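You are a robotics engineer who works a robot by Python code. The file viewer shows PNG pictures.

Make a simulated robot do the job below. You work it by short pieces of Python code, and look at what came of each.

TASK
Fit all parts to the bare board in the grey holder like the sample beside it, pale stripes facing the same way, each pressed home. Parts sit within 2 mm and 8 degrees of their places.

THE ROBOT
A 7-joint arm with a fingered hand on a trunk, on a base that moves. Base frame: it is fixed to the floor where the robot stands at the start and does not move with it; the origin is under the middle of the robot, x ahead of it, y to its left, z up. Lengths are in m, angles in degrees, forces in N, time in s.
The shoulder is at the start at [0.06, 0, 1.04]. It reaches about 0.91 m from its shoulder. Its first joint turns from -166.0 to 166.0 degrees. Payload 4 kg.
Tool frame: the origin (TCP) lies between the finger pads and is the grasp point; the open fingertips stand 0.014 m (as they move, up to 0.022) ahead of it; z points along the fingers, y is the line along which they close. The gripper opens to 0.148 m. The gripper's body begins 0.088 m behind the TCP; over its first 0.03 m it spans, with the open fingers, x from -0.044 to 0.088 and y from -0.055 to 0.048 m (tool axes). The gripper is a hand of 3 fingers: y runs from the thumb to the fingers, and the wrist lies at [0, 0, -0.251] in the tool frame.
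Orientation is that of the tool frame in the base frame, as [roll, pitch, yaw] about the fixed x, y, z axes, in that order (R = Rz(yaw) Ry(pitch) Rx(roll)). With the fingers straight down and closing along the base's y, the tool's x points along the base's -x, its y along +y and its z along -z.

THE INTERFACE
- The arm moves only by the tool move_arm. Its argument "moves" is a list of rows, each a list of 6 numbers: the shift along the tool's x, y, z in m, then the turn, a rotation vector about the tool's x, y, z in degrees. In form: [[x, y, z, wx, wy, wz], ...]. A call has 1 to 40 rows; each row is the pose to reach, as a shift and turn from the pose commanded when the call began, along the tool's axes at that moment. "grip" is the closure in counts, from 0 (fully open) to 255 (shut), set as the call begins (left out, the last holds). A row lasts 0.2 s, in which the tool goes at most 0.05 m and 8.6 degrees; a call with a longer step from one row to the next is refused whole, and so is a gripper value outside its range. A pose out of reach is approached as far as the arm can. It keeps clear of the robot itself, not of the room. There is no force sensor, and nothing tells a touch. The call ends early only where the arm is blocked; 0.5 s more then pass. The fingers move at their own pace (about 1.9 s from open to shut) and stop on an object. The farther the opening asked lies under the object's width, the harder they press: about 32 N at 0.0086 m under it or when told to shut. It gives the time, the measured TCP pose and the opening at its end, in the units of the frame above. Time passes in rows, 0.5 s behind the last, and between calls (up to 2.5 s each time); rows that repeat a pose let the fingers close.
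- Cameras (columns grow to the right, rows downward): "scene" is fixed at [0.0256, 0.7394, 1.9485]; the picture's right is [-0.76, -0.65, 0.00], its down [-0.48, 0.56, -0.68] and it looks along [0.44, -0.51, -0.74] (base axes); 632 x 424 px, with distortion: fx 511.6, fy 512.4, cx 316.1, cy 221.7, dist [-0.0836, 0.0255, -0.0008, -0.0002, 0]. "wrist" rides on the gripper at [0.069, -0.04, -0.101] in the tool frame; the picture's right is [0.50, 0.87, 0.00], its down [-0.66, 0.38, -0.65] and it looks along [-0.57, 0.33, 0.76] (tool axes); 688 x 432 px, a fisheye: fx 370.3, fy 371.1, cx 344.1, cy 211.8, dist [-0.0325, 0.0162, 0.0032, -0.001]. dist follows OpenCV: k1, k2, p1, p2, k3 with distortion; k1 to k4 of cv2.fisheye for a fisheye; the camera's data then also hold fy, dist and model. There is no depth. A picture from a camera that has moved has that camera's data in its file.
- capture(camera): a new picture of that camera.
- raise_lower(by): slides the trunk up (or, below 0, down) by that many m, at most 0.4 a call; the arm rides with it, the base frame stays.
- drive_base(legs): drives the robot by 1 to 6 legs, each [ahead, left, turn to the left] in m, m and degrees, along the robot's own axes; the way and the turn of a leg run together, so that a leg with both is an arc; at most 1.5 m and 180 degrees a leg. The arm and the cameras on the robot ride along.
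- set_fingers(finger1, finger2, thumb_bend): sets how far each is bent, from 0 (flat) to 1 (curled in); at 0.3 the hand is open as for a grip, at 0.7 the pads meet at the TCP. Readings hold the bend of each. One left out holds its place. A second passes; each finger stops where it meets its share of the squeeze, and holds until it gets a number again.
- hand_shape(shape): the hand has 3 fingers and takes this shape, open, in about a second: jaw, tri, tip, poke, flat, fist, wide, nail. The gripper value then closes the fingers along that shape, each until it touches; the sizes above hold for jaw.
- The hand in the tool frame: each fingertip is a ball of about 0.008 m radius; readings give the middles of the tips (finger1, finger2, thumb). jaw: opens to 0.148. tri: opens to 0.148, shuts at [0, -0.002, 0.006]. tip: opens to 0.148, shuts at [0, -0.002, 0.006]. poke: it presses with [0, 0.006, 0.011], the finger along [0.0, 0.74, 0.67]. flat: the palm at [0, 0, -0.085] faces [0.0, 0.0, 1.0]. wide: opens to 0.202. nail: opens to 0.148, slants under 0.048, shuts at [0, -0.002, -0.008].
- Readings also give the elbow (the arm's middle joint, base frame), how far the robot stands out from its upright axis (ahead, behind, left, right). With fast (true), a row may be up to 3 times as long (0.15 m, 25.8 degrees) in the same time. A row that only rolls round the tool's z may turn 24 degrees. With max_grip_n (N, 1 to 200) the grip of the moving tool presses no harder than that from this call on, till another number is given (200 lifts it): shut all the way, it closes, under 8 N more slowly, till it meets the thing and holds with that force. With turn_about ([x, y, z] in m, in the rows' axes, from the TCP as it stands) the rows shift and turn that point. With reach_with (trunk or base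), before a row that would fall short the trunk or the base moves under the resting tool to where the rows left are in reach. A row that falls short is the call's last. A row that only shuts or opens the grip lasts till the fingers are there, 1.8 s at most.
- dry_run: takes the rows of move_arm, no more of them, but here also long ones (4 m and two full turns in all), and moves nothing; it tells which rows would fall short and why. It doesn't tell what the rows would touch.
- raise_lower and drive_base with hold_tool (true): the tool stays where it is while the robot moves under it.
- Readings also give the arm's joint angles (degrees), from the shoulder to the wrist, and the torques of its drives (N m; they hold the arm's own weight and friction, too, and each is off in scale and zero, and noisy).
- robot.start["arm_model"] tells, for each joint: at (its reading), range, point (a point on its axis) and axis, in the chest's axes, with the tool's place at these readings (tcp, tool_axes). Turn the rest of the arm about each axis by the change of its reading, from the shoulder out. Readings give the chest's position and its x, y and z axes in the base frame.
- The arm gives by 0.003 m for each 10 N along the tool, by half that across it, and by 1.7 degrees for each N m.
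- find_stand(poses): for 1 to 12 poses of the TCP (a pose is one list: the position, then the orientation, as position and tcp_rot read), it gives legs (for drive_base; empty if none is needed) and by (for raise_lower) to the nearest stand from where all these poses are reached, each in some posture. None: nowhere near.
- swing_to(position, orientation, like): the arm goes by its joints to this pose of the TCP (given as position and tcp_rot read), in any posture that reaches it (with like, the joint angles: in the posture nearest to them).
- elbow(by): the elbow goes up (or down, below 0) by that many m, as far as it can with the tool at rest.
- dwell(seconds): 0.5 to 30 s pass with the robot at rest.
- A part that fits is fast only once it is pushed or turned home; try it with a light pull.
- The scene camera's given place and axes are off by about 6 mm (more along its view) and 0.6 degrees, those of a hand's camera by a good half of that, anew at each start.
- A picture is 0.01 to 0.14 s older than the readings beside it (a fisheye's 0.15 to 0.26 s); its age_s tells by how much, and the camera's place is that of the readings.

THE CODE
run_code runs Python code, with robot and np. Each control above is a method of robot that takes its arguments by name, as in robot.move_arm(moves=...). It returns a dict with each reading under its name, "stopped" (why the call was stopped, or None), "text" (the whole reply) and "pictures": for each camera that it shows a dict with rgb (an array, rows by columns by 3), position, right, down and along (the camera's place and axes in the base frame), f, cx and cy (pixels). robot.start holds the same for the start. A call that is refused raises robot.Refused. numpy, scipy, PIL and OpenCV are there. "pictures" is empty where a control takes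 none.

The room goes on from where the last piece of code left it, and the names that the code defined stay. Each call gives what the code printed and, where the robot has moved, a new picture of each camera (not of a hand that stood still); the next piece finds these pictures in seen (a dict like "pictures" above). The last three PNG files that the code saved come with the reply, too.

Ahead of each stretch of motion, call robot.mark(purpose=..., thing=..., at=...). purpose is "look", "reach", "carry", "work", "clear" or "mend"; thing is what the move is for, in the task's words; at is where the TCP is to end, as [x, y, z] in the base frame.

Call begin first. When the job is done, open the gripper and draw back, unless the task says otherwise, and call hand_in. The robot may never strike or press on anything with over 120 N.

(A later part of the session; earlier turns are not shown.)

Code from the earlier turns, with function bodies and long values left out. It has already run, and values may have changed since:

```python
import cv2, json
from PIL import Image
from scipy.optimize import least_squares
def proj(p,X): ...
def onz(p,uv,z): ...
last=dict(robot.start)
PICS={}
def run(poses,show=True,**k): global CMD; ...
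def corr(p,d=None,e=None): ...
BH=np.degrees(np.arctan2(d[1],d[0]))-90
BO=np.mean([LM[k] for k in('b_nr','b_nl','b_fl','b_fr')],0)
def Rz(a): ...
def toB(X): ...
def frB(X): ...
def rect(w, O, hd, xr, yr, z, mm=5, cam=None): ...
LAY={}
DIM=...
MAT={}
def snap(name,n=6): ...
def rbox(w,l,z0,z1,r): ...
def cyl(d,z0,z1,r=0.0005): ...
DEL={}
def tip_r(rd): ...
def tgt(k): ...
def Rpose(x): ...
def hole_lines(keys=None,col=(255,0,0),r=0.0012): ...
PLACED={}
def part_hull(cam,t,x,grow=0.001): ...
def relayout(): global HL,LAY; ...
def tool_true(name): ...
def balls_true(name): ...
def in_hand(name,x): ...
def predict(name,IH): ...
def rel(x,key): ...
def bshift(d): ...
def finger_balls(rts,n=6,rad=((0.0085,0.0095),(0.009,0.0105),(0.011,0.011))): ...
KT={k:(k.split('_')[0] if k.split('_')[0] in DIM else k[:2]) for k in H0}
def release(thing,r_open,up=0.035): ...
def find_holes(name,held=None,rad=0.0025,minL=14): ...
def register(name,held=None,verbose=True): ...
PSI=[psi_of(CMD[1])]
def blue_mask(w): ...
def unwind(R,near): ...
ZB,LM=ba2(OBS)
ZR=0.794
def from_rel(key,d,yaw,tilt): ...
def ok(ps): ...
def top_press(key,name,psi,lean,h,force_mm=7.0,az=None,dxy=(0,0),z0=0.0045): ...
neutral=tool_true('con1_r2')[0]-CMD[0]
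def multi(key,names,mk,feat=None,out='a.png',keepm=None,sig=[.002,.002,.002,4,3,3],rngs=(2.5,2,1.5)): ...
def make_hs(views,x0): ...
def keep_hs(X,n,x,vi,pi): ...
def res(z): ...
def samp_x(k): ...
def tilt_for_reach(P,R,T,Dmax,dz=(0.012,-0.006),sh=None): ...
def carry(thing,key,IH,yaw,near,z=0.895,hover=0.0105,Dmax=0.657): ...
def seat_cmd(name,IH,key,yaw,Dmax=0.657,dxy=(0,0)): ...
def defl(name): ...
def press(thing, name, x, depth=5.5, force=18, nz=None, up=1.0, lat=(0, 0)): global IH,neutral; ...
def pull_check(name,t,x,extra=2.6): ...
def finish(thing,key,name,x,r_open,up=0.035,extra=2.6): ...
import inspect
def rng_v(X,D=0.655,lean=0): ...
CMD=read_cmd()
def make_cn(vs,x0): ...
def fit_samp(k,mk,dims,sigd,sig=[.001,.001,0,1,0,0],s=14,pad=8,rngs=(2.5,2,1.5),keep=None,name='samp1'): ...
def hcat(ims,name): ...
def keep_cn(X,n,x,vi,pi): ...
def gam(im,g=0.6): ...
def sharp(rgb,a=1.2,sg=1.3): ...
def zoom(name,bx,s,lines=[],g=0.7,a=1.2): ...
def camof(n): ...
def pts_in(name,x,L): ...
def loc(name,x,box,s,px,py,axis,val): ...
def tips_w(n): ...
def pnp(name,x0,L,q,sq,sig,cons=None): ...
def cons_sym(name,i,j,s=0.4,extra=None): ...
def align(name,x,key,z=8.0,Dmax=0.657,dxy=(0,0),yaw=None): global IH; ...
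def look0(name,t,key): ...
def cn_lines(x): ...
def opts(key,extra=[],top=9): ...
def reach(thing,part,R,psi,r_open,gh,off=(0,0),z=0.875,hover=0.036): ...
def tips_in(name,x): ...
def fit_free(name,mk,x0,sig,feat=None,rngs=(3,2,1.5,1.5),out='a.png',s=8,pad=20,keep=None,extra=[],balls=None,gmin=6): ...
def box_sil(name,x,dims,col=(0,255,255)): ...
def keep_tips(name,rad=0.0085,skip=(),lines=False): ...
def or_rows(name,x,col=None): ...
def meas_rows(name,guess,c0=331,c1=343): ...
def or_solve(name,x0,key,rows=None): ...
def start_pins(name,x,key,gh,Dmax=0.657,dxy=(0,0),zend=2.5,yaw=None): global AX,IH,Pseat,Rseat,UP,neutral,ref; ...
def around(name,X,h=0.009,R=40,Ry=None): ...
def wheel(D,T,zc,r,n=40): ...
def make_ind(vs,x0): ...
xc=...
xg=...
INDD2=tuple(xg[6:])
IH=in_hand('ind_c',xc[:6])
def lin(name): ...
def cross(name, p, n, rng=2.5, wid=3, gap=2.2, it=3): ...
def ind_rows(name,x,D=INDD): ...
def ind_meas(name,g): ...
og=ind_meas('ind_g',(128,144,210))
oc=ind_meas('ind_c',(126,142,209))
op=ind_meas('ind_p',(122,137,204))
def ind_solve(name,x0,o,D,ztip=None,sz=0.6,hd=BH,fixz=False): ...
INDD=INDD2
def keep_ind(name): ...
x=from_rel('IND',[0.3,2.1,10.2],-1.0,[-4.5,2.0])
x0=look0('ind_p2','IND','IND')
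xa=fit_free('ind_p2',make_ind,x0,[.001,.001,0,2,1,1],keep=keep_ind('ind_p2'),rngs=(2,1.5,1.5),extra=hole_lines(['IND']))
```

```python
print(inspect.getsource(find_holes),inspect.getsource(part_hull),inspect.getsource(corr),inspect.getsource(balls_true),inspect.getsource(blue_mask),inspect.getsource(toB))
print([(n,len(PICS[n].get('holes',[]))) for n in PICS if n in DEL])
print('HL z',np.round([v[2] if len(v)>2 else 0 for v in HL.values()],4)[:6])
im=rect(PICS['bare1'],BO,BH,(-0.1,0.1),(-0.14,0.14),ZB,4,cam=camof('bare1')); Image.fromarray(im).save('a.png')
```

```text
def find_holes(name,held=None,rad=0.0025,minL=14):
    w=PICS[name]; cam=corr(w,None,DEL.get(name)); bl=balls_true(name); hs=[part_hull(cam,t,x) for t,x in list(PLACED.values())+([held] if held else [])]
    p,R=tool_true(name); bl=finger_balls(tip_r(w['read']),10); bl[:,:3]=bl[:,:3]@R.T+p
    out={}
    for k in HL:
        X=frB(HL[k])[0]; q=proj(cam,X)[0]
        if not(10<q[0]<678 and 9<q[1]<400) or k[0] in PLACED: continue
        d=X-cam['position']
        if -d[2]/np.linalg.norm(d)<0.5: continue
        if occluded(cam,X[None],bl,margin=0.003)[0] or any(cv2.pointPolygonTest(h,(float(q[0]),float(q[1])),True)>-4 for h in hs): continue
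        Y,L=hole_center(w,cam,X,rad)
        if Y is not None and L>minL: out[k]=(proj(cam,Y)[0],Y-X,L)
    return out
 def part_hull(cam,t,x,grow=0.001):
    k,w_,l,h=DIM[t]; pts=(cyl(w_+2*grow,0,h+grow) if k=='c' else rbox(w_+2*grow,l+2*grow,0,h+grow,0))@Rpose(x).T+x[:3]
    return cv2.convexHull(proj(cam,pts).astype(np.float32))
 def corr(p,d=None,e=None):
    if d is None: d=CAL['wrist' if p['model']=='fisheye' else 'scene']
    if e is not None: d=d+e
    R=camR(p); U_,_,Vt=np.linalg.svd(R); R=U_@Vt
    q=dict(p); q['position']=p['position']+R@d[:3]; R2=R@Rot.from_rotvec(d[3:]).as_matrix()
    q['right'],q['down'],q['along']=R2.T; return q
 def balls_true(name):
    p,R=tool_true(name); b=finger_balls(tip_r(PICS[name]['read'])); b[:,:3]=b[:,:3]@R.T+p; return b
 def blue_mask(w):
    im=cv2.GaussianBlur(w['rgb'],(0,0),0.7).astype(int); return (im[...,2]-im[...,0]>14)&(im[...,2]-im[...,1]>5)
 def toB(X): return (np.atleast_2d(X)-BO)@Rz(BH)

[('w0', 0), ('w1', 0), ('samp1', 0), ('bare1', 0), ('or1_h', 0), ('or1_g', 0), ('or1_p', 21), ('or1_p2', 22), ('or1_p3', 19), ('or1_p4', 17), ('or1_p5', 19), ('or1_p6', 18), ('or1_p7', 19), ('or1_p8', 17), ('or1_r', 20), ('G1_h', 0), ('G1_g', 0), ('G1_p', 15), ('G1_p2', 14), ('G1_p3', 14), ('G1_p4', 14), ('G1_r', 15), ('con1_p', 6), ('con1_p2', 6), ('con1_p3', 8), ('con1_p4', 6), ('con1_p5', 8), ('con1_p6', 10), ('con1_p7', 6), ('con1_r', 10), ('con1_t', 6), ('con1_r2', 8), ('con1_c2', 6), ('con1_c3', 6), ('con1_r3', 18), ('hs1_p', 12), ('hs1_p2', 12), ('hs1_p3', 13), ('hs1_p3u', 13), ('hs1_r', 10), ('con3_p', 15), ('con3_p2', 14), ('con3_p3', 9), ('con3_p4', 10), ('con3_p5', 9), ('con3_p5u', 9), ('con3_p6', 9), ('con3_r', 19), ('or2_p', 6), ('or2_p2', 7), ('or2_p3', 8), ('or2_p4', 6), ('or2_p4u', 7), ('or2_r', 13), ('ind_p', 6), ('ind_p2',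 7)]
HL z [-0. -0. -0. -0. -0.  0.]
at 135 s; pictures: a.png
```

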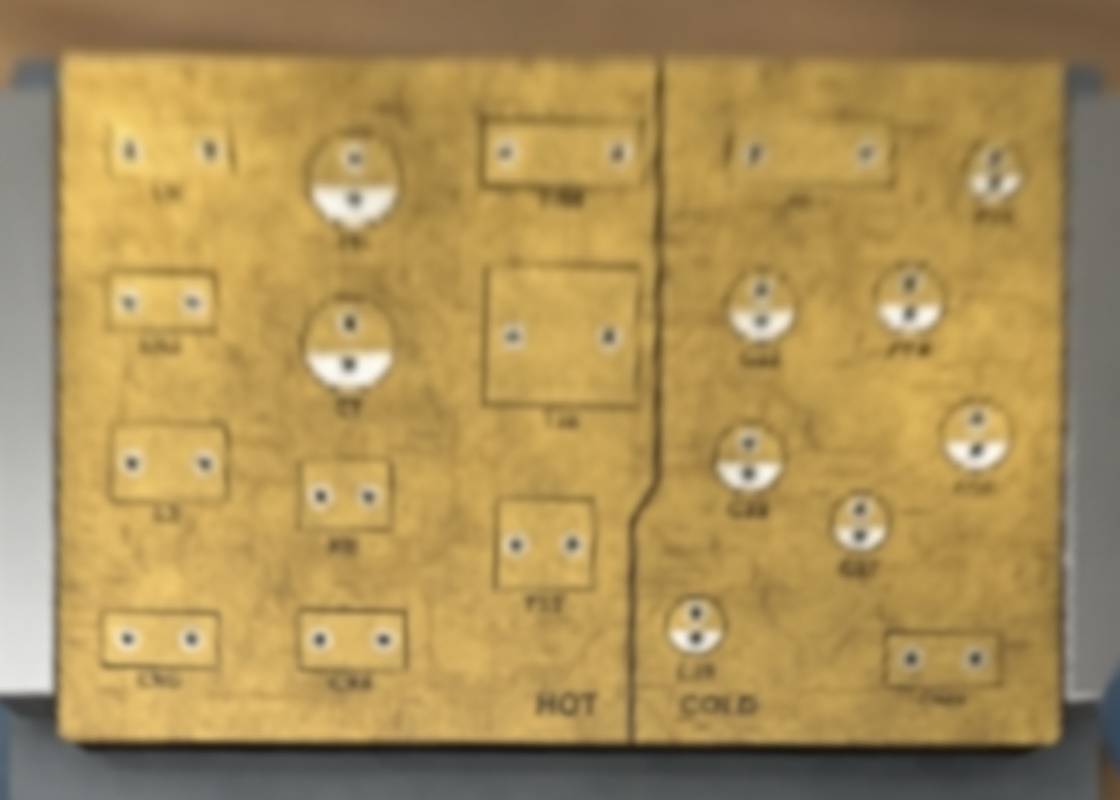

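```python
MM=4; GX=np.arange(0.084,-0.084,-0.001/MM); GY=np.arange(0.124,-0.124,-0.001/MM)
gY,gX=np.meshgrid(GY,GX); GP=np.c_[gX.ravel(),gY.ravel(),np.zeros(gX.size)]; GW=frB(GP); SHP=gX.shape
SEQ=[('or1','OR_near'),('G1','G_near'),('con1','F'),('hs1','HS_a'),('con3','CN1'),('or2','OR_far'),('ind','IND')]
DIMH=dict(DIM); DIMH['IND']=('b',0.0165,0.026,0.027)
def hull_of(cam,t,x,grow=0.001):
    k,w_,l,h=DIMH[t]; pts=(cyl(w_+2*grow,0,h+grow) if k=='c' else rbox(w_+2*grow,l+2*grow,0,h+grow,0))@Rpose(x).T+x[:3]
    return cv2.convexHull(proj(cam,pts).astype(np.float32))
def img_mask(name,held=None):
    w=PICS[name]; cam=camof(name); p,R=tool_true(name); bl=finger_balls(tip_r(w['read']),10); bl[:,:3]=bl[:,:3]@R.T+p; M=np.zeros((432,688),np.uint8)
    rs=np.random.default_rng(0).normal(size=(120,3)); rs/=np.linalg.norm(rs,axis=1)[:,None]
    for i,b in enumerate(bl):
        cv2.fillConvexPoly(M,cv2.convexHull(np.clip(proj(cam,b[:3]+rs*(b[3]+(0.0015 if i%30<7 else 0.004))),-2000,2000).astype(np.int32)),1)
    M|=cv2.dilate(blue_mask(w).astype(np.uint8),np.ones((5,5),np.uint8)); M[385:]=1; M[:3]=1; M[:,:3]=1; M[:,-3:]=1
    pre=name.split('_')[0]; ks=[a for a,b in SEQ]; done=[b for a,b in SEQ[:ks.index(pre)]] if pre in ks else list(PLACED); key=dict(SEQ).get(pre)
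    L=[(KT[k],np.r_[tgt(k),BH,0,0],0.0007) for k in done]
    if key and '_r' in name: L.append((KT[key],np.r_[tgt(key),BH,0,0],0.0007))
    elif held is not None: L.append((held[0],held[1],0.0012))
    elif key: L+=[(KT[key],np.r_[tgt(key)+[0,0,z],BH,0,0],0.003) for z in(0,0.007,0.014)]
    for t,x,g in L: cv2.fillConvexPoly(M,hull_of(cam,t,x,g).astype(np.int32),1)
    return cv2.dilate(M,np.ones((3,3),np.uint8))
def rect_hp(name,M,lim=0.42):
    w=PICS[name]; cam=camof(name); q=proj(cam,GW).astype(np.float32); mx,my=q[:,0].reshape(SHP),q[:,1].reshape(SHP)
    I=cv2.remap(lin(name)[...,:2].mean(2).astype(np.float32),mx,my,cv2.INTER_CUBIC); ok=cv2.remap(M,mx,my,cv2.INTER_NEAREST,borderValue=1)==0
    d=GW-cam['position']; D=np.linalg.norm(d,axis=1); cs=-d[:,2]/D; res=(0.37/D*np.sqrt(np.clip(cs,0,1))).reshape(SHP); ok&=(cs.reshape(SHP)>lim)&((d@cam['along']/D).reshape(SHP)>0.3)
    m=ok.astype(np.float32); nb=lambda A,s:cv2.GaussianBlur(A*m,(0,0),s)/(cv2.GaussianBlur(m,(0,0),s)+1e-6)
    H=np.clip(nb(I,0.9)/(nb(I,9)+1e-4)-1,-1,1); ok=cv2.erode(ok.astype(np.uint8),np.ones((5,5),np.uint8))>0
    return H*ok,ok,res
def build(names):
    S=np.zeros(SHP);Wt=np.zeros(SHP)
    for n in names:
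        H,ok,res=rect_hp(n,MASK[n]); wt=cv2.GaussianBlur(cv2.erode(ok.astype(np.float32),np.ones((7,7))),(0,0),2)*ok*res**6; S+=H*wt; Wt+=wt
    return (S/(Wt+1e-9)).astype(np.float32),Wt
refs=[n for n in PICS if n in DEL and len(PICS[n].get('holes',[]))>=12]
MASK={n:img_mask(n) for n in refs}; MOS,MW=build(refs)
Image.fromarray(cv2.resize(np.clip(128+200*MOS,0,255).astype(np.uint8),None,fx=1.5,fy=1.5,interpolation=cv2.INTER_CUBIC)).save('a.png')
```

```text
at 135 s; pictures: a.png
```

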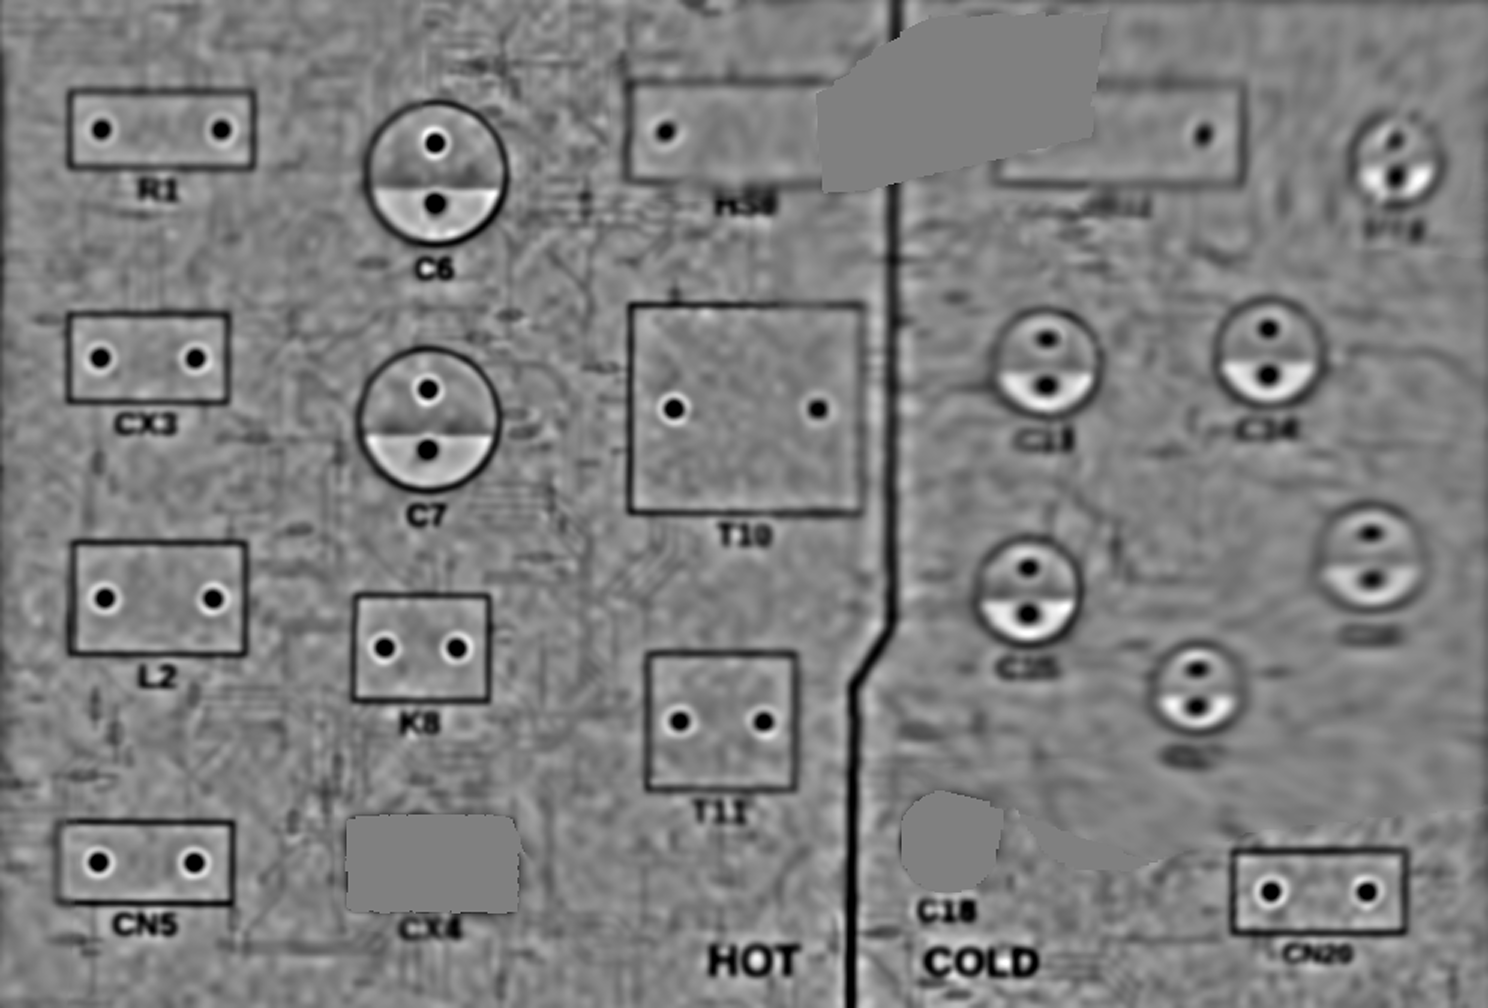

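```python
def dense(name,held=None,iters=5,verbose=True,near=None):
    M=img_mask(name,held); MASK[name]=M; w=PICS[name]; sg=np.array([0.0015]*3+[0.0015]*3); Mok=cv2.erode((MW>1e-3).astype(np.uint8),np.ones((9,9),np.uint8))>0
    for it in range(iters):
        H,ok,res=rect_hp(name,M); ok&=Mok; s=(3.0,2.0,1.3,1.3,1.3)[min(it,4)]; m=ok.astype(np.float32); nb=lambda A:cv2.GaussianBlur(A.astype(np.float32)*m,(0,0),s)/(cv2.GaussianBlur(m,(0,0),s)+1e-6)
        A,B=nb(H),nb(MOS); ok=cv2.erode(ok.astype(np.uint8),np.ones((3,3),np.uint8))>0; gi,gj=np.gradient((A+B)/2); sel=ok&(np.hypot(gi,gj)>0.004); sel[1::2]=False; sel[:,1::2]=False
        X=GW.reshape(*SHP,3)[sel]; cam=camof(name); q=proj(cam,X); J=[]
        for k in range(6):
            e=np.zeros(6); e[k]=sg[k]*0.1; d=(toB(onz(corr(w,None,DEL[name]+e),q,ZB))-toB(onz(cam,q,ZB)))*10*1e3*MM
            J.append(gi[sel]*d[:,0]+gj[sel]*d[:,1])
        J=np.array(J).T; a,b=A[sel],B[sel]; gain=(a@b)/(b@b); r=b*gain-a; wt=np.clip(res[sel]/2.5,0,1)**2
        if near is not None: wt=wt*(1+3*np.exp(-0.5*(np.linalg.norm(X-near,axis=1)/0.025)**2))
        z0=DEL[name]/sg; dz=np.zeros(6)
        for _ in range(4):
            e=r-J@dz; W_=wt/(1+(e/0.05)**2)/0.05**2/6; dz=np.linalg.solve((J*W_[:,None]).T@J+np.eye(6),(J*W_[:,None]).T@r-z0)
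        DEL[name]=DEL[name]+dz*sg
    if verbose: print(name,'dense n',sel.sum(),'corr %.2f'%np.corrcoef(a,b)[0,1],'del',(DEL[name]*1e3).round(2),'last step %.2f'%np.abs(dz).max())
    return A,B,ok
for n in refs[:3]+['con3_r']:
    p0=tool_true(n)[0]; dense(n); print(((tool_true(n)[0]-p0)*1e3).round(2))
```

```text
or1_p dense n 69330 corr 0.96 del [ 0.3   0.99 -0.67  1.62  0.23 -0.6 ] last step 0.00
[ 0.3  -0.33 -0.11]
or1_p2 dense n 66951 corr 0.98 del [-1.11 -0.55 -0.37  1.16 -0.15  0.54] last step 0.00
[ 0.24 -0.31 -0.05]
or1_p3 dense n 67061 corr 0.98 del [-1.08 -0.39  0.73  0.85 -0.6  -1.48] last step 0.00
[-0.05  0.17  0.09]
con3_r dense n 80357 corr 0.96 del [ 0.23 -1.75  1.09 -1.17 -0.14 -1.33] last step 0.00
[ 0.29 -0.32 -0.21]
at 135 s; pictures: none, as the robot has not moved
```

```python
allb=[n for n in PICS if n in DEL and len(PICS[n].get('holes',[]))>=6 and not n.startswith('ind')]
refs=[n for n in allb if n in('or1_p','or1_p2','or1_p5','or1_r','G1_p','G1_p2','G1_p4','G1_r','con1_p','con1_r','con1_r3','hs1_p','hs1_p3','hs1_r','con3_p','con3_p2','con3_r','or2_p','or2_r')]
for it in range(2):
    for n in refs: dense(n,verbose=False,iters=4)
    MOS,MW=build(refs)
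def mos_hole(X):
    i=(GX[0]-X[0])*1e3*MM; j=(GY[0]-X[1])*1e3*MM
    for _ in range(5):
        I,Jj=np.mgrid[int(round(i))-7:int(round(i))+8,int(round(j))-7:int(round(j))+8]; v=MOS[I,Jj]
        if MW[I,Jj].min()<1e-3: return None
        wv=np.clip(v.min()*0.45-v,0,None)*(np.hypot(I-i,Jj-j)<6); i,j=(wv*I).sum()/wv.sum(),(wv*Jj).sum()/wv.sum()
    return np.array([GX[0]-i/1e3/MM,GY[0]-j/1e3/MM])
for k in LAY:
    h=[mos_hole(HL[(k,i)]) for i in(0,1)]
    if h[0] is not None and h[1] is not None: print(k,(((h[0]+h[1])/2-LAY[k])*1e3).round(2),'pitch',((h[0]-h[1])*1e3).round(2),end=' | ')
print()
IHi=in_hand('ind_p2',x0); q0=pts_in('ind_p2',x0,[[0,0.013,0]])
A,B,okm=dense('ind_p2',('IND',x0),near=tgt('IND')); x1=predict('ind_p2',IHi); print(rel(x1,'IND'))
xa=fit_free('ind_p2',make_ind,x1,[.001,.001,0,2,1,1],keep=keep_ind('ind_p2'),rngs=(2,1.5,1.5),extra=hole_lines(['IND'])); print(rel(xa,'IND'))
Image.fromarray(np.clip(128+200*np.dstack([A*okm,B*okm,B*okm]),0,255).astype(np.uint8)).save('b.png')
```

```text
F [-0.02 -0.25] pitch [ 0.04 19.97] | K_far [-0.05 -0.05] pitch [10.07 -0.01] | HS_b [-0.06  0.02] pitch [ 0.23 27.98] | G_far [-0.04  0.05] pitch [5.85 0.1 ] | OR_far [ 0.02 -0.28] pitch [ 0.06 15.98] | K_near [ 0.01 -0.08] pitch [10.09 -0.07] | YEL [-0.08 -0.13] pitch [ 0.13 24.04] | B_a [ 0.02 -0.06] pitch [ 7.69 -0.09] | B_b [ 0.02 -0.01] pitch [ 7.7  -0.04] | IND [ 0.04 -0.29] pitch [ 0.07 18.01] | PUR [ 0.16 -0.11] pitch [ 0.07 11.96] | BLUE [ 0.04 -0.14] pitch [ 0.06 13.96] | B_c [ 0.07 -0.01] pitch [ 7.68 -0.04] | B_d [ 0.1  -0.04] pitch [ 7.64 -0.06] | G_mid [ 0.1  -0.13] pitch [ 6.13 -0.21] | CN1 [ 0.04 -0.35] pitch [ 0.08 15.96] | CN2 [0.01 0.01] pitch [ 0.04 16.01] | 
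ind_p2 dense n 54845 corr 0.88 del [ 0.03 -1.34 -0.12 -6.96 -4.74 -1.37] last step 0.03
off mm [ 0.08 -0.11  7.95] yaw -0.1 tilt [-0.6  0.2]
ind_p2 [ 0.9228 -0.1701  0.816  30.94    0.7851  0.2449] sd [0.15 0.13 0.  ] [0.7 0.8 0.9] e 0.19 in tool [ 5.2 -4.9 22.4]
tips in part [[12.9, -1.6, 17.7], [1.0, -18.9, 17.1], [-9.8, -0.5, 17.3]]
off mm [-0.38  0.06  7.95] yaw -0.3 tilt [ 0.8 -0.2]
at 135 s; pictures: a.png, b.png
```

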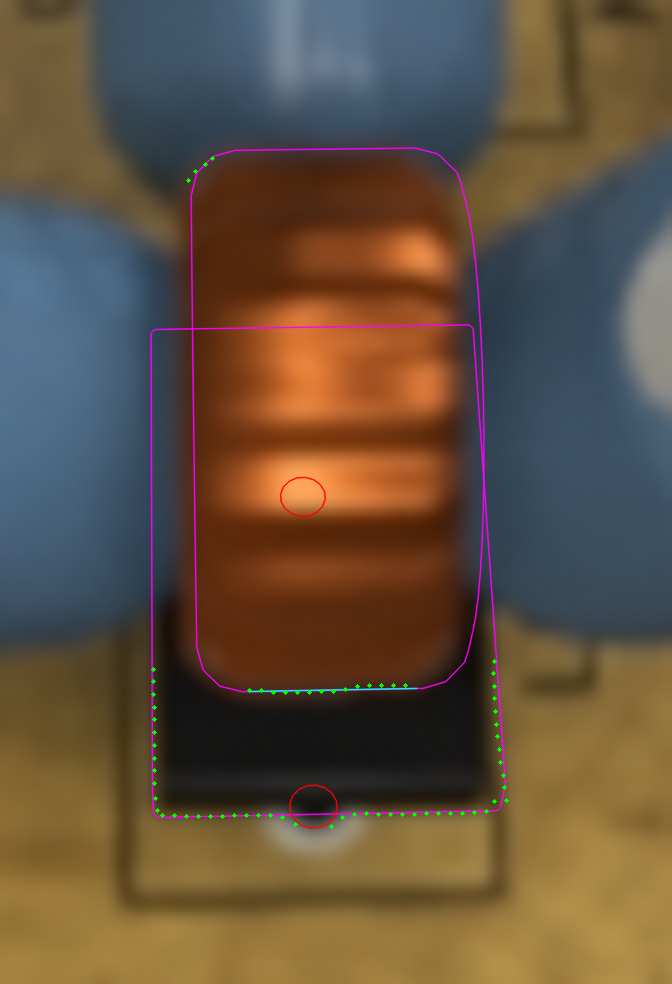

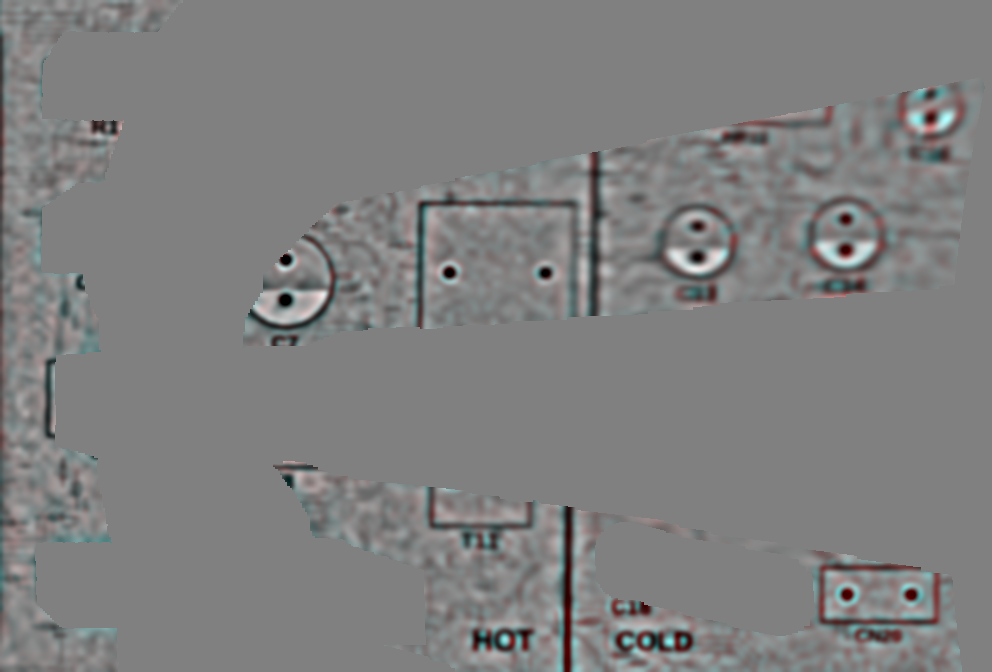

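```python
for k in LAY:
    h=[mos_hole(HL[(k,i)]) for i in(0,1)]
    if h[0] is not None and h[1] is not None:
        LAY[k]=(h[0]+h[1])/2
        for i in(0,1): HL[(k,i)]=np.r_[h[i],0]
for k in PLACED: PLACED[k]=(KT[k],np.r_[tgt(k),BH,0,0])
def ind_lines(name,x):
    o=[]
    for P in make_ind([(PICS[name],camof(name))],x)(np.array(x[:6]),0)[0]:
        q=proj(camof(name),P).astype(np.float32); i=cv2.convexHull(q,returnPoints=False)[:,0]; o.append((P[np.r_[i,i[0]]],(0,255,255)))
    return o
xA=from_rel('IND',[-0.35,0.35,7.95],-0.3,[0.3,2.8])
hcat([zoom('ind_p',(300,108,370,220),8,g=0.6,a=0.3),zoom('ind_p2',(300,108,370,220),8,g=0.6,a=0.3),zoom('ind_p2',(300,108,370,220),8,ind_lines('ind_p2',xA),g=0.6,a=0.3)],'a.png'); tips_in('ind_p2',xA)
```

```text
tips in part [[11.9, -1.8, 18.3], [0.1, -19.0, 16.9], [-10.7, -0.6, 16.8]]
at 135 s; pictures: a.png
```

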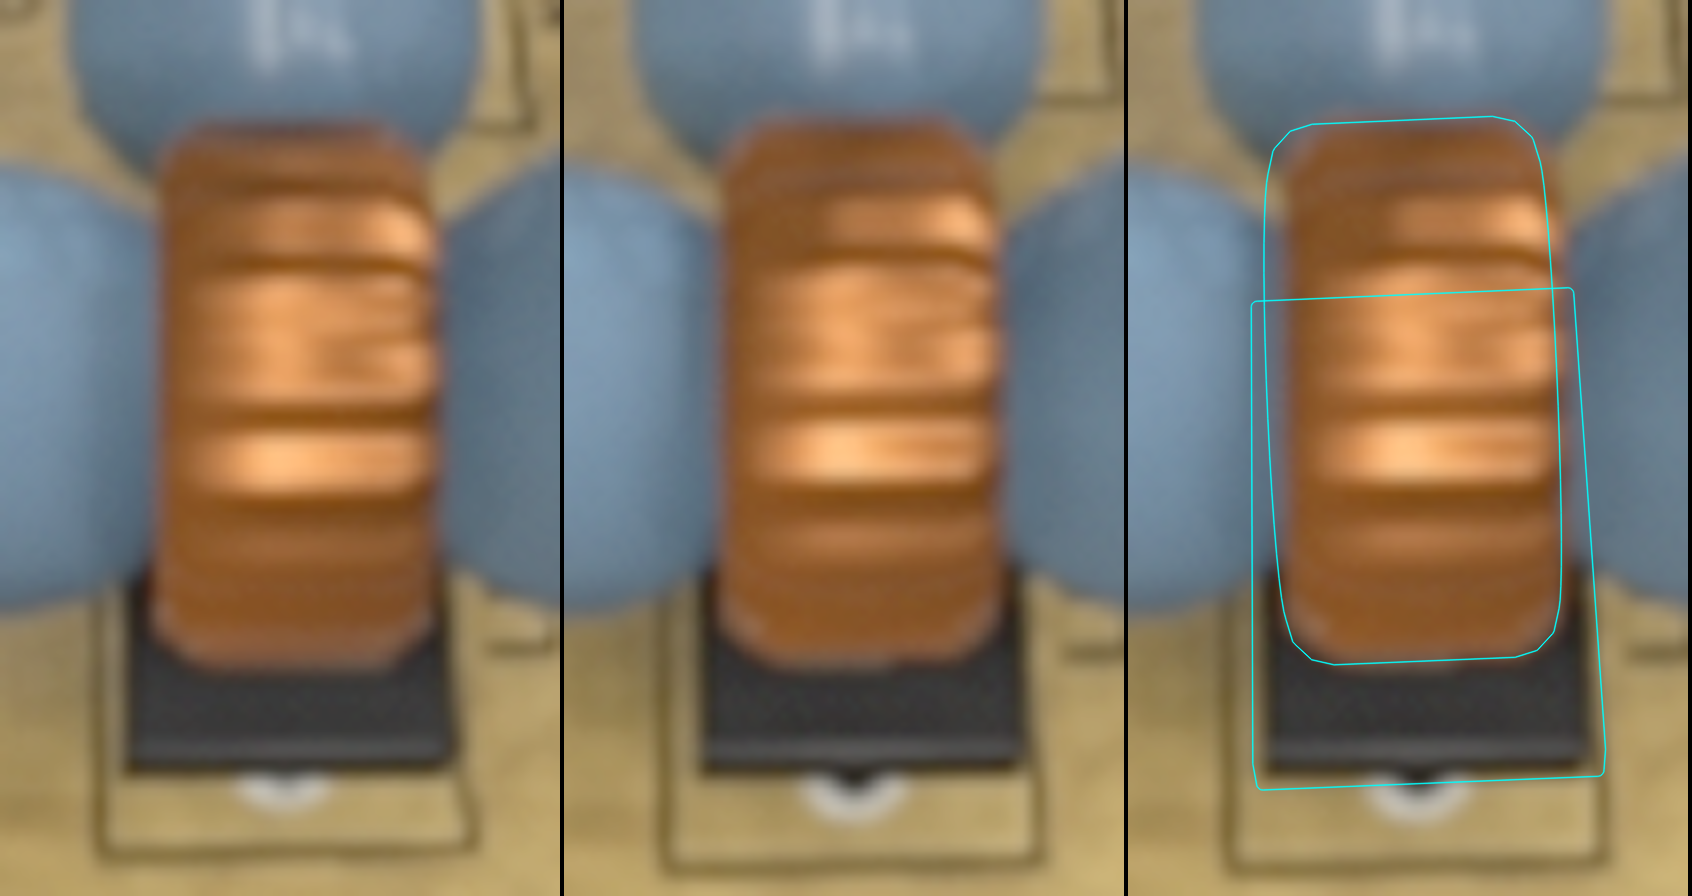

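```python
def reg(name,held=None,key=None):
    DEL[name]=np.zeros(6); register(name,held,verbose=False)
    return dense(name,held,near=None if key is None else tgt(key))
def look0(name,t,key,x=None):
    snap(name); DEL[name]=np.zeros(6); register(name,(t,predict(name,IH)),verbose=False); dense(name,(t,predict(name,IH)),near=tgt(key)); x0=predict(name,IH)
    print('pred',rel(x0,key),' tool-cmd mm',((tool_true(name)[0]-CMD[0])@Rz(BH)*1e3).round(2),last['fingertips']); return x0
def pull_check(name,t,x,extra=2.6):
    zs=tool_true(name)[0].copy(); d=zs-CMD[0]-neutral; d=np.r_[0.5*d[:2],d[2]+extra*1e-3]; ps=[bshift(d*0.55),bshift(d),bshift(d)]; ok(ps); run(ps,show=False)
    n=name+'u'; w=snap(n); reg(n,(t,x)); rose=(tool_true(n)[0]-zs)[2]*1e3; print('rose %.2f'%rose); defl(n); return rose,n
def finish(thing,key,name,x,r_open,up=0.035,extra=3.0):
    t=KT[key]; rose,n=pull_check(name,t,x,extra)
    if rose>1.45: print('NOT HELD'); return False
    return let_go(thing,key,name,r_open,up)
def let_go(thing,key,name,r_open,up=0.035):
    release(thing,r_open,up); PLACED[key]=(KT[key],np.r_[tgt(key),BH,0,0]); PSI[0]=unwind(CMD[1],PSI[0]); m=name.split('_')[0]+'_r'; snap(m); reg(m,None,key); return m
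x=from_rel('IND',[-0.3,0.3,7.9],-0.7,[0.3,1.3])
start_pins('ind_p2',x,'IND',0.018,zend=2.5)
x0=look0('ind_p3','IND','IND'); defl('ind_p3')
xa=fit_free('ind_p3',make_ind,x0,[.001,.001,0,2,1,1],keep=keep_ind('ind_p3'),rngs=(3,2,1.5),out=None); print(rel(xa,'IND'))
hcat([zoom('ind_p2',(300,108,370,220),8,g=0.6,a=0.3),zoom('ind_p3',(300,108,370,220),8,g=0.6,a=0.3),zoom('ind_p3',(300,108,370,220),8,ind_lines('ind_p3',x0),g=0.6,a=0.3)],'a.png')
```

```text
part tilt for reach 0.0 hand lean 3.8
t 136.4 pos [0.9287, -0.1773, 0.8335] rot [-179.6, -4.0, 91.1] gap 0.015 stopped None 
  q [5.6, 66.0, -37.3, 50.1, 39.3, 73.9, -14.2] base [0.2462, -0.2472, 22.6] chest [0.2474, -0.2442, 1.0419]
ind_p3 cam in cmd frame [ 0.0682 -0.0408 -0.1007]
ind_p3 dense n 53005 corr 0.89 del [ 0.7   0.72  0.26  0.96  0.5  -0.55] last step 0.00
pred off mm [-0.2  -0.52  3.35] yaw 0.3 tilt [ 0.5 -0.4]  tool-cmd mm [ 0.48 -0.37  0.04] [[0.0111, 0.0066, 0.0046], [-0.0098, 0.0053, 0.0045], [0.0004, -0.0134, 0.0051]]
defl [-0.29 -0.72  0.78] F [ 0.1 -0.9 -2.1]
ind_p3 TCP over board 25.3 tip centres [21.5 20.1 20.4]
ind_p3 [ 0.9227 -0.1704  0.8114 31.3612  1.7253  3.4973] sd [0.17 0.12 0.  ] [0.8 0.8 1.1] e 0.18 in tool [ 5.5 -5.5 22.5]
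tips in part [[12.1, -1.4, 18.7], [0.5, -18.8, 17.9], [-10.5, -0.5, 16.7]]
off mm [-0.71  0.11  3.35] yaw 0.1 tilt [3.3 2.1]
at 136 s; pictures: scene, wrist, a.png
```

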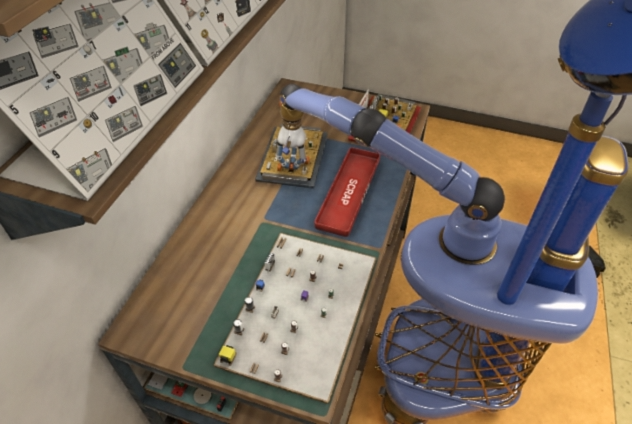

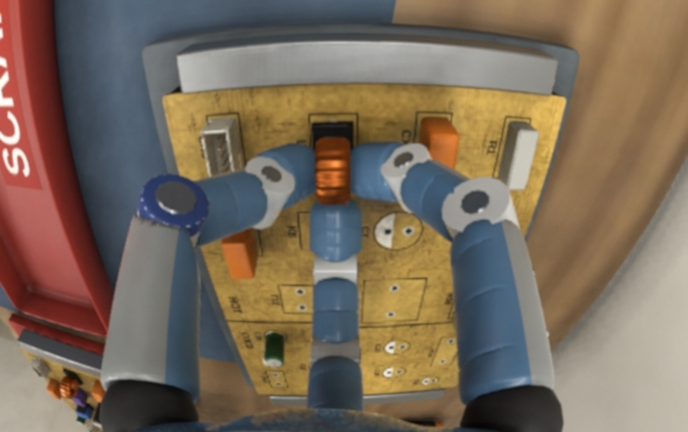

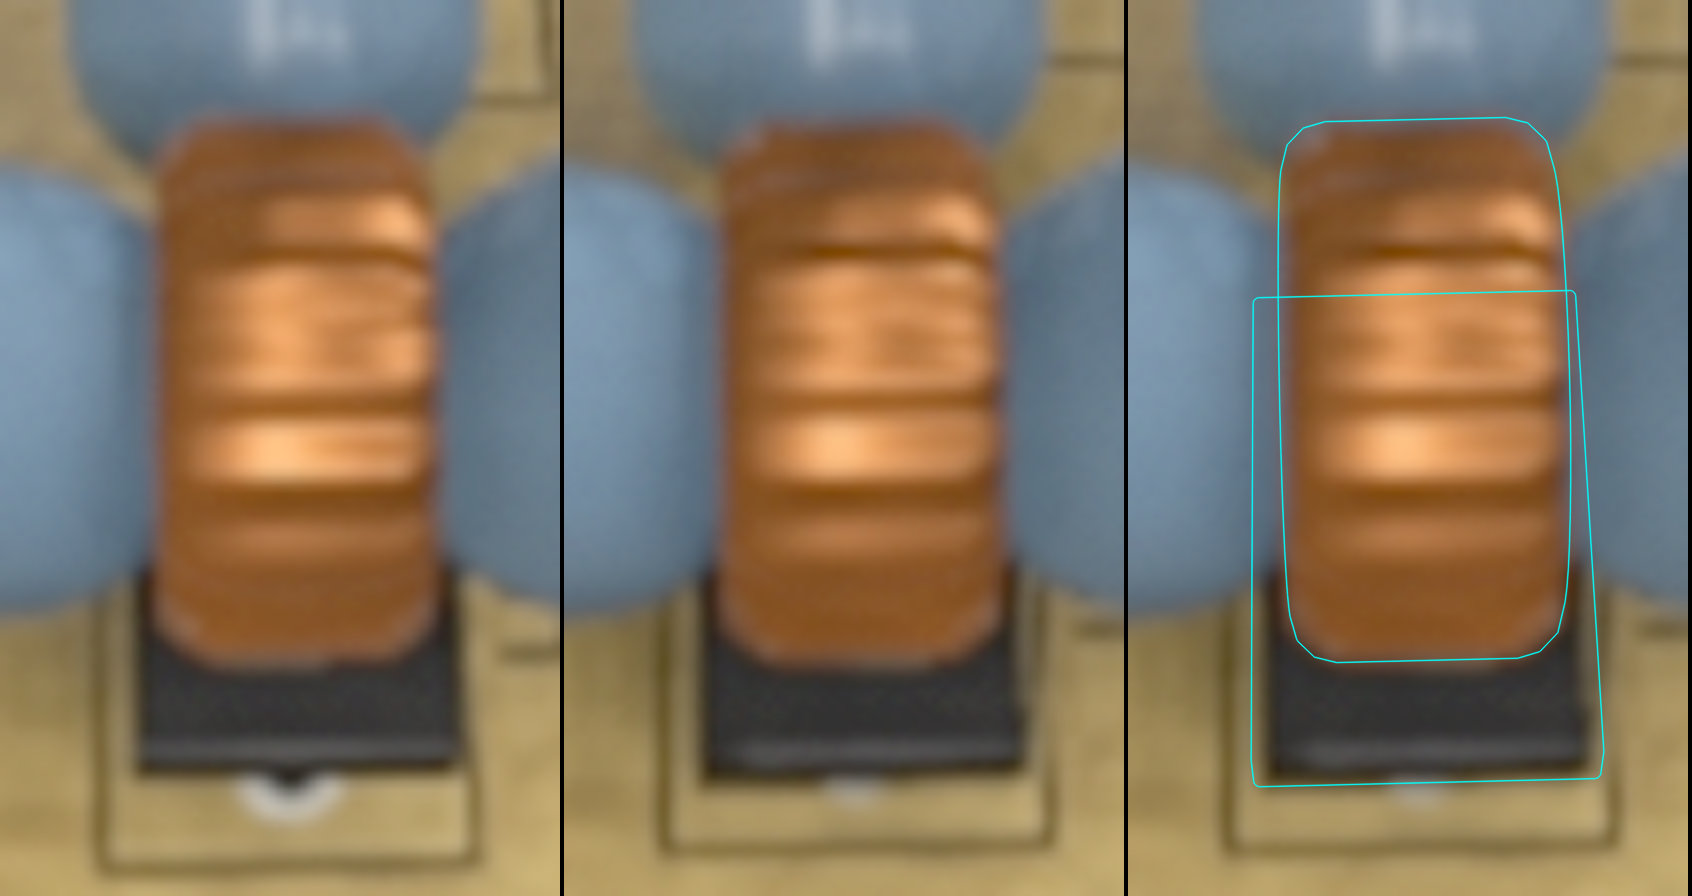

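```python
press('coil','ind_p3',x0,depth=6.3,force=18,lat=(0.0001,0.0002))
x0=look0('ind_p4','IND','IND'); defl('ind_p4'); xs=np.r_[tgt('IND'),BH,0,0]
hcat([zoom('ind_p4',(300,108,370,220),8,g=0.6,a=0.3),zoom('ind_p4',(300,108,370,220),8,ind_lines('ind_p4',xs),g=0.6,a=0.3)],'a.png')
```

```text
t 137.6 pos [0.9278, -0.1762, 0.8316] rot [-179.9, -3.9, 91.0] gap 0.0161 stopped None 
  q [5.7, 66.3, -37.0, 50.1, 39.4, 73.4, -14.2] base [0.2462, -0.2473, 22.6] chest [0.246, -0.2448, 1.0416]
ind_p4 cam in cmd frame [ 0.0681 -0.0391 -0.1075]
ind_p4 dense n 49154 corr 0.89 del [-0.69 -1.89  0.8   1.04  1.31 -1.13] last step 0.01
pred off mm [ 0.17 -0.11 -0.8 ] yaw 0.3 tilt [ 0.4 -0.5]  tool-cmd mm [ 0.68 -0.12  4.87] [[0.0106, 0.0057, 0.0048], [-0.0073, 0.0039, 0.003], [-0.001, -0.0131, 0.0042]]
defl [-0.08 -0.48  5.61] F [  0.3  -0.9 -14.6]
ind_p4 TCP over board 21.2 tip centres [17.1 17.7 17. ]
at 138 s; pictures: scene, wrist, a.png
```

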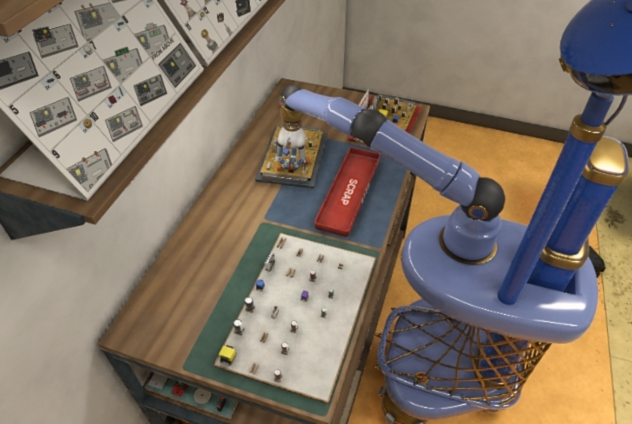

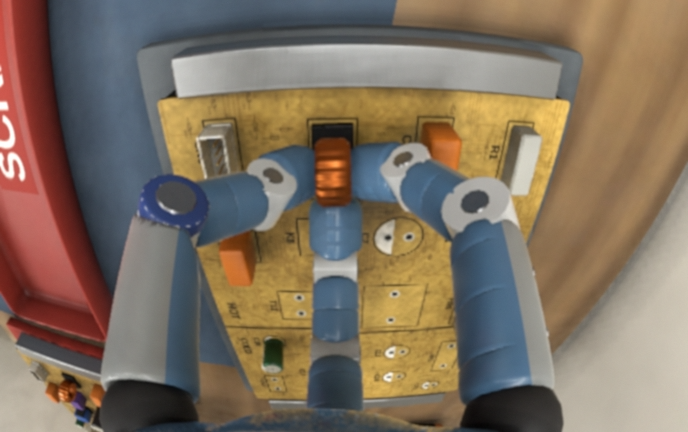

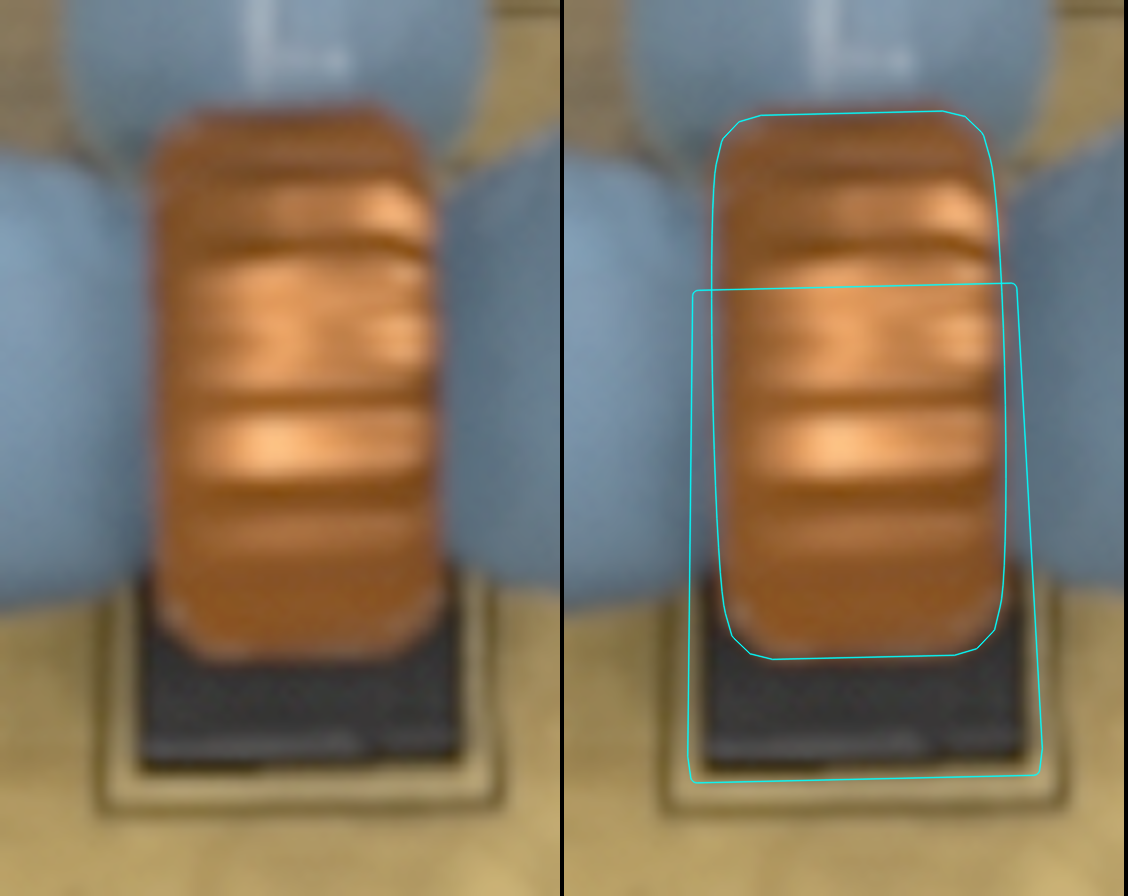

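```python
n=finish('coil','IND','ind_p4',xs,0.0185,up=0.033,extra=3.0)
if n: hcat([zoom('ind_p4u',(300,108,370,220),7,ind_lines('ind_p4u',xs),g=0.6,a=0.3),zoom(n,around(n,xs,0.012,35,56),7,ind_lines(n,xs),g=0.6,a=0.3)],'a.png')
S=[zoom('samp1',around('samp1',samp_x('PUR'),0.008,24),12,g=0.8,a=0.5)]
for m_ in('ind_h','ind_g','or2_h'): S.append(zoom(m_,around(m_,np.r_[MAT['pur'][:2],ZR],0.008,36),7,g=0.8,a=0.5))
hcat(S,'b.png')
```

```text
ind_p4u cam in cmd frame [ 0.0678 -0.0395 -0.0994]
ind_p4u dense n 50616 corr 0.89 del [ 0.12 -1.13  0.08  1.34  0.85  0.13] last step 0.01
rose 1.49
defl [ 0.02 -0.12 -1.51] F [ 1.1 -1.2  0.6]
ind_p4u TCP over board 22.7 tip centres [18.6 17.7 17.7]
NOT HELD
at 139 s; pictures: scene, wrist
```

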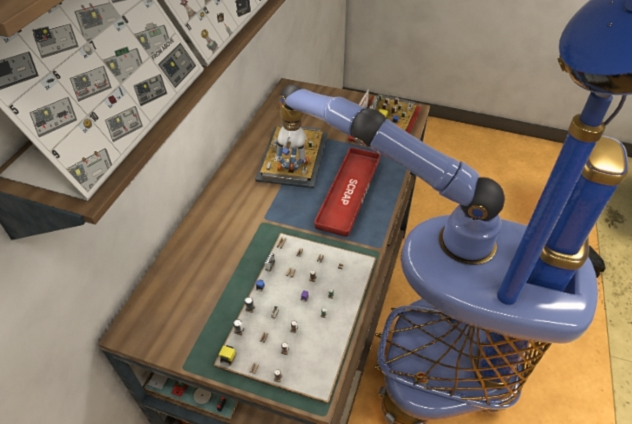

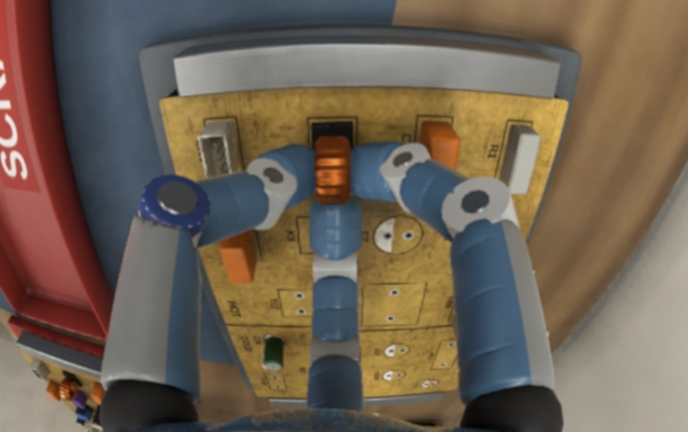

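```python
print(last['fingertips'])
hcat([zoom(m_,(300,108,370,220),8,ind_lines(m_,xs),g=0.6,a=0.3) for m_ in('ind_p4','ind_p4u')],'a.png')
for m_ in('ind_p4','ind_p4u'):
    e=ind_rows(m_,xs); print(m_,e.round(2),(np.array([cross(m_,(326,e[0]),(0,1),wid=3,gap=1.6)[1],cross(m_,(334,e[1]),(0,1),wid=5)[1],cross(m_,(334,e[2]),(0,1),wid=4)[1]])-e).round(2))
```

```text
[[0.0106, 0.0057, 0.0048], [-0.0094, 0.0054, 0.0043], [0.0, -0.0137, 0.0051]]
ind_p4 [121.76 137.79 205.13] [0.6 0.1 2.1]
ind_p4u [120.55 136.32 202.95] [ 0.8 -0.   2. ]
at 139 s; pictures: a.png
```

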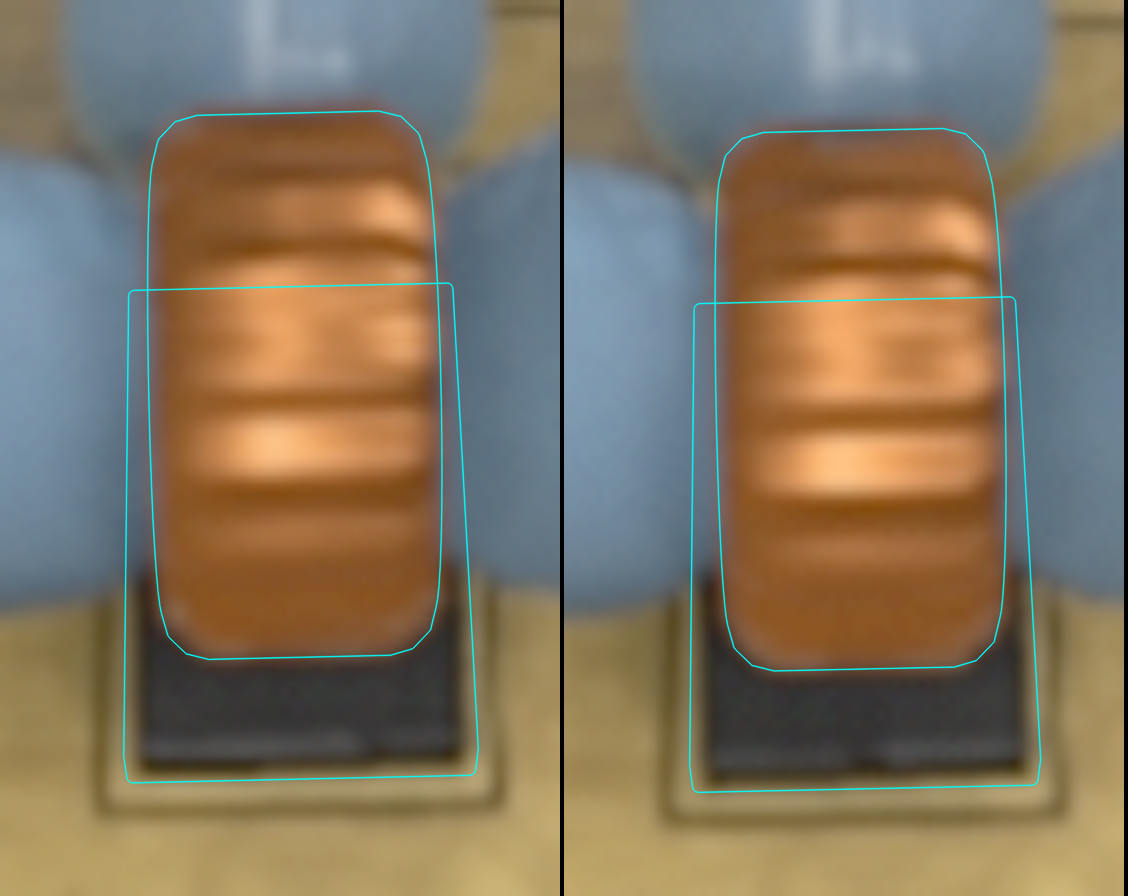

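```python
run([bshift([0,0,0.0015]),bshift([0,0,0.0015])],show=False)
m_='ind_p5'; snap(m_); reg(m_,('IND',xs),'IND'); defl(m_)
e=ind_rows(m_,xs); print(m_,e.round(2),(np.array([cross(m_,(326,e[0]),(0,1),wid=3,gap=1.6)[1],cross(m_,(334,e[1]),(0,1),wid=5)[1],cross(m_,(334,e[2]),(0,1),wid=4)[1]])-e).round(2))
S=[zoom('samp1',around('samp1',samp_x('PUR'),0.008,24),12,g=0.8,a=0.5)]
for m_ in('ind_h','ind_g','or2_h'):
    b=around(m_,np.r_[MAT['pur'][:2],ZR],0.008,36); print(m_,b)
    if b[3]>b[1]+10: S.append(zoom(m_,b,7,g=0.8,a=0.5))
hcat(S,'b.png')
```

```text
ind_p5 cam in cmd frame [ 0.0676 -0.0394 -0.098 ]
ind_p5 dense n 50347 corr 0.88 del [ 0.13 -1.14 -0.02  1.57  0.8  -0.16] last step 0.01
defl [ 0.05 -0.2  -2.82] F [ 2.1 -1.   3.2]
ind_p5 TCP over board 22.9 tip centres [18.8 18.4 18.9]
ind_p5 [120.16 135.9  202.46] [0.6 0.1 2.1]
ind_h (np.int64(142), 0, np.int64(214), np.int64(34))
ind_g (np.int64(103), 0, np.int64(175), np.int64(51))
or2_h (np.int64(251), np.int64(332), np.int64(323), np.int64(404))
at 140 s; pictures: scene, wrist
```

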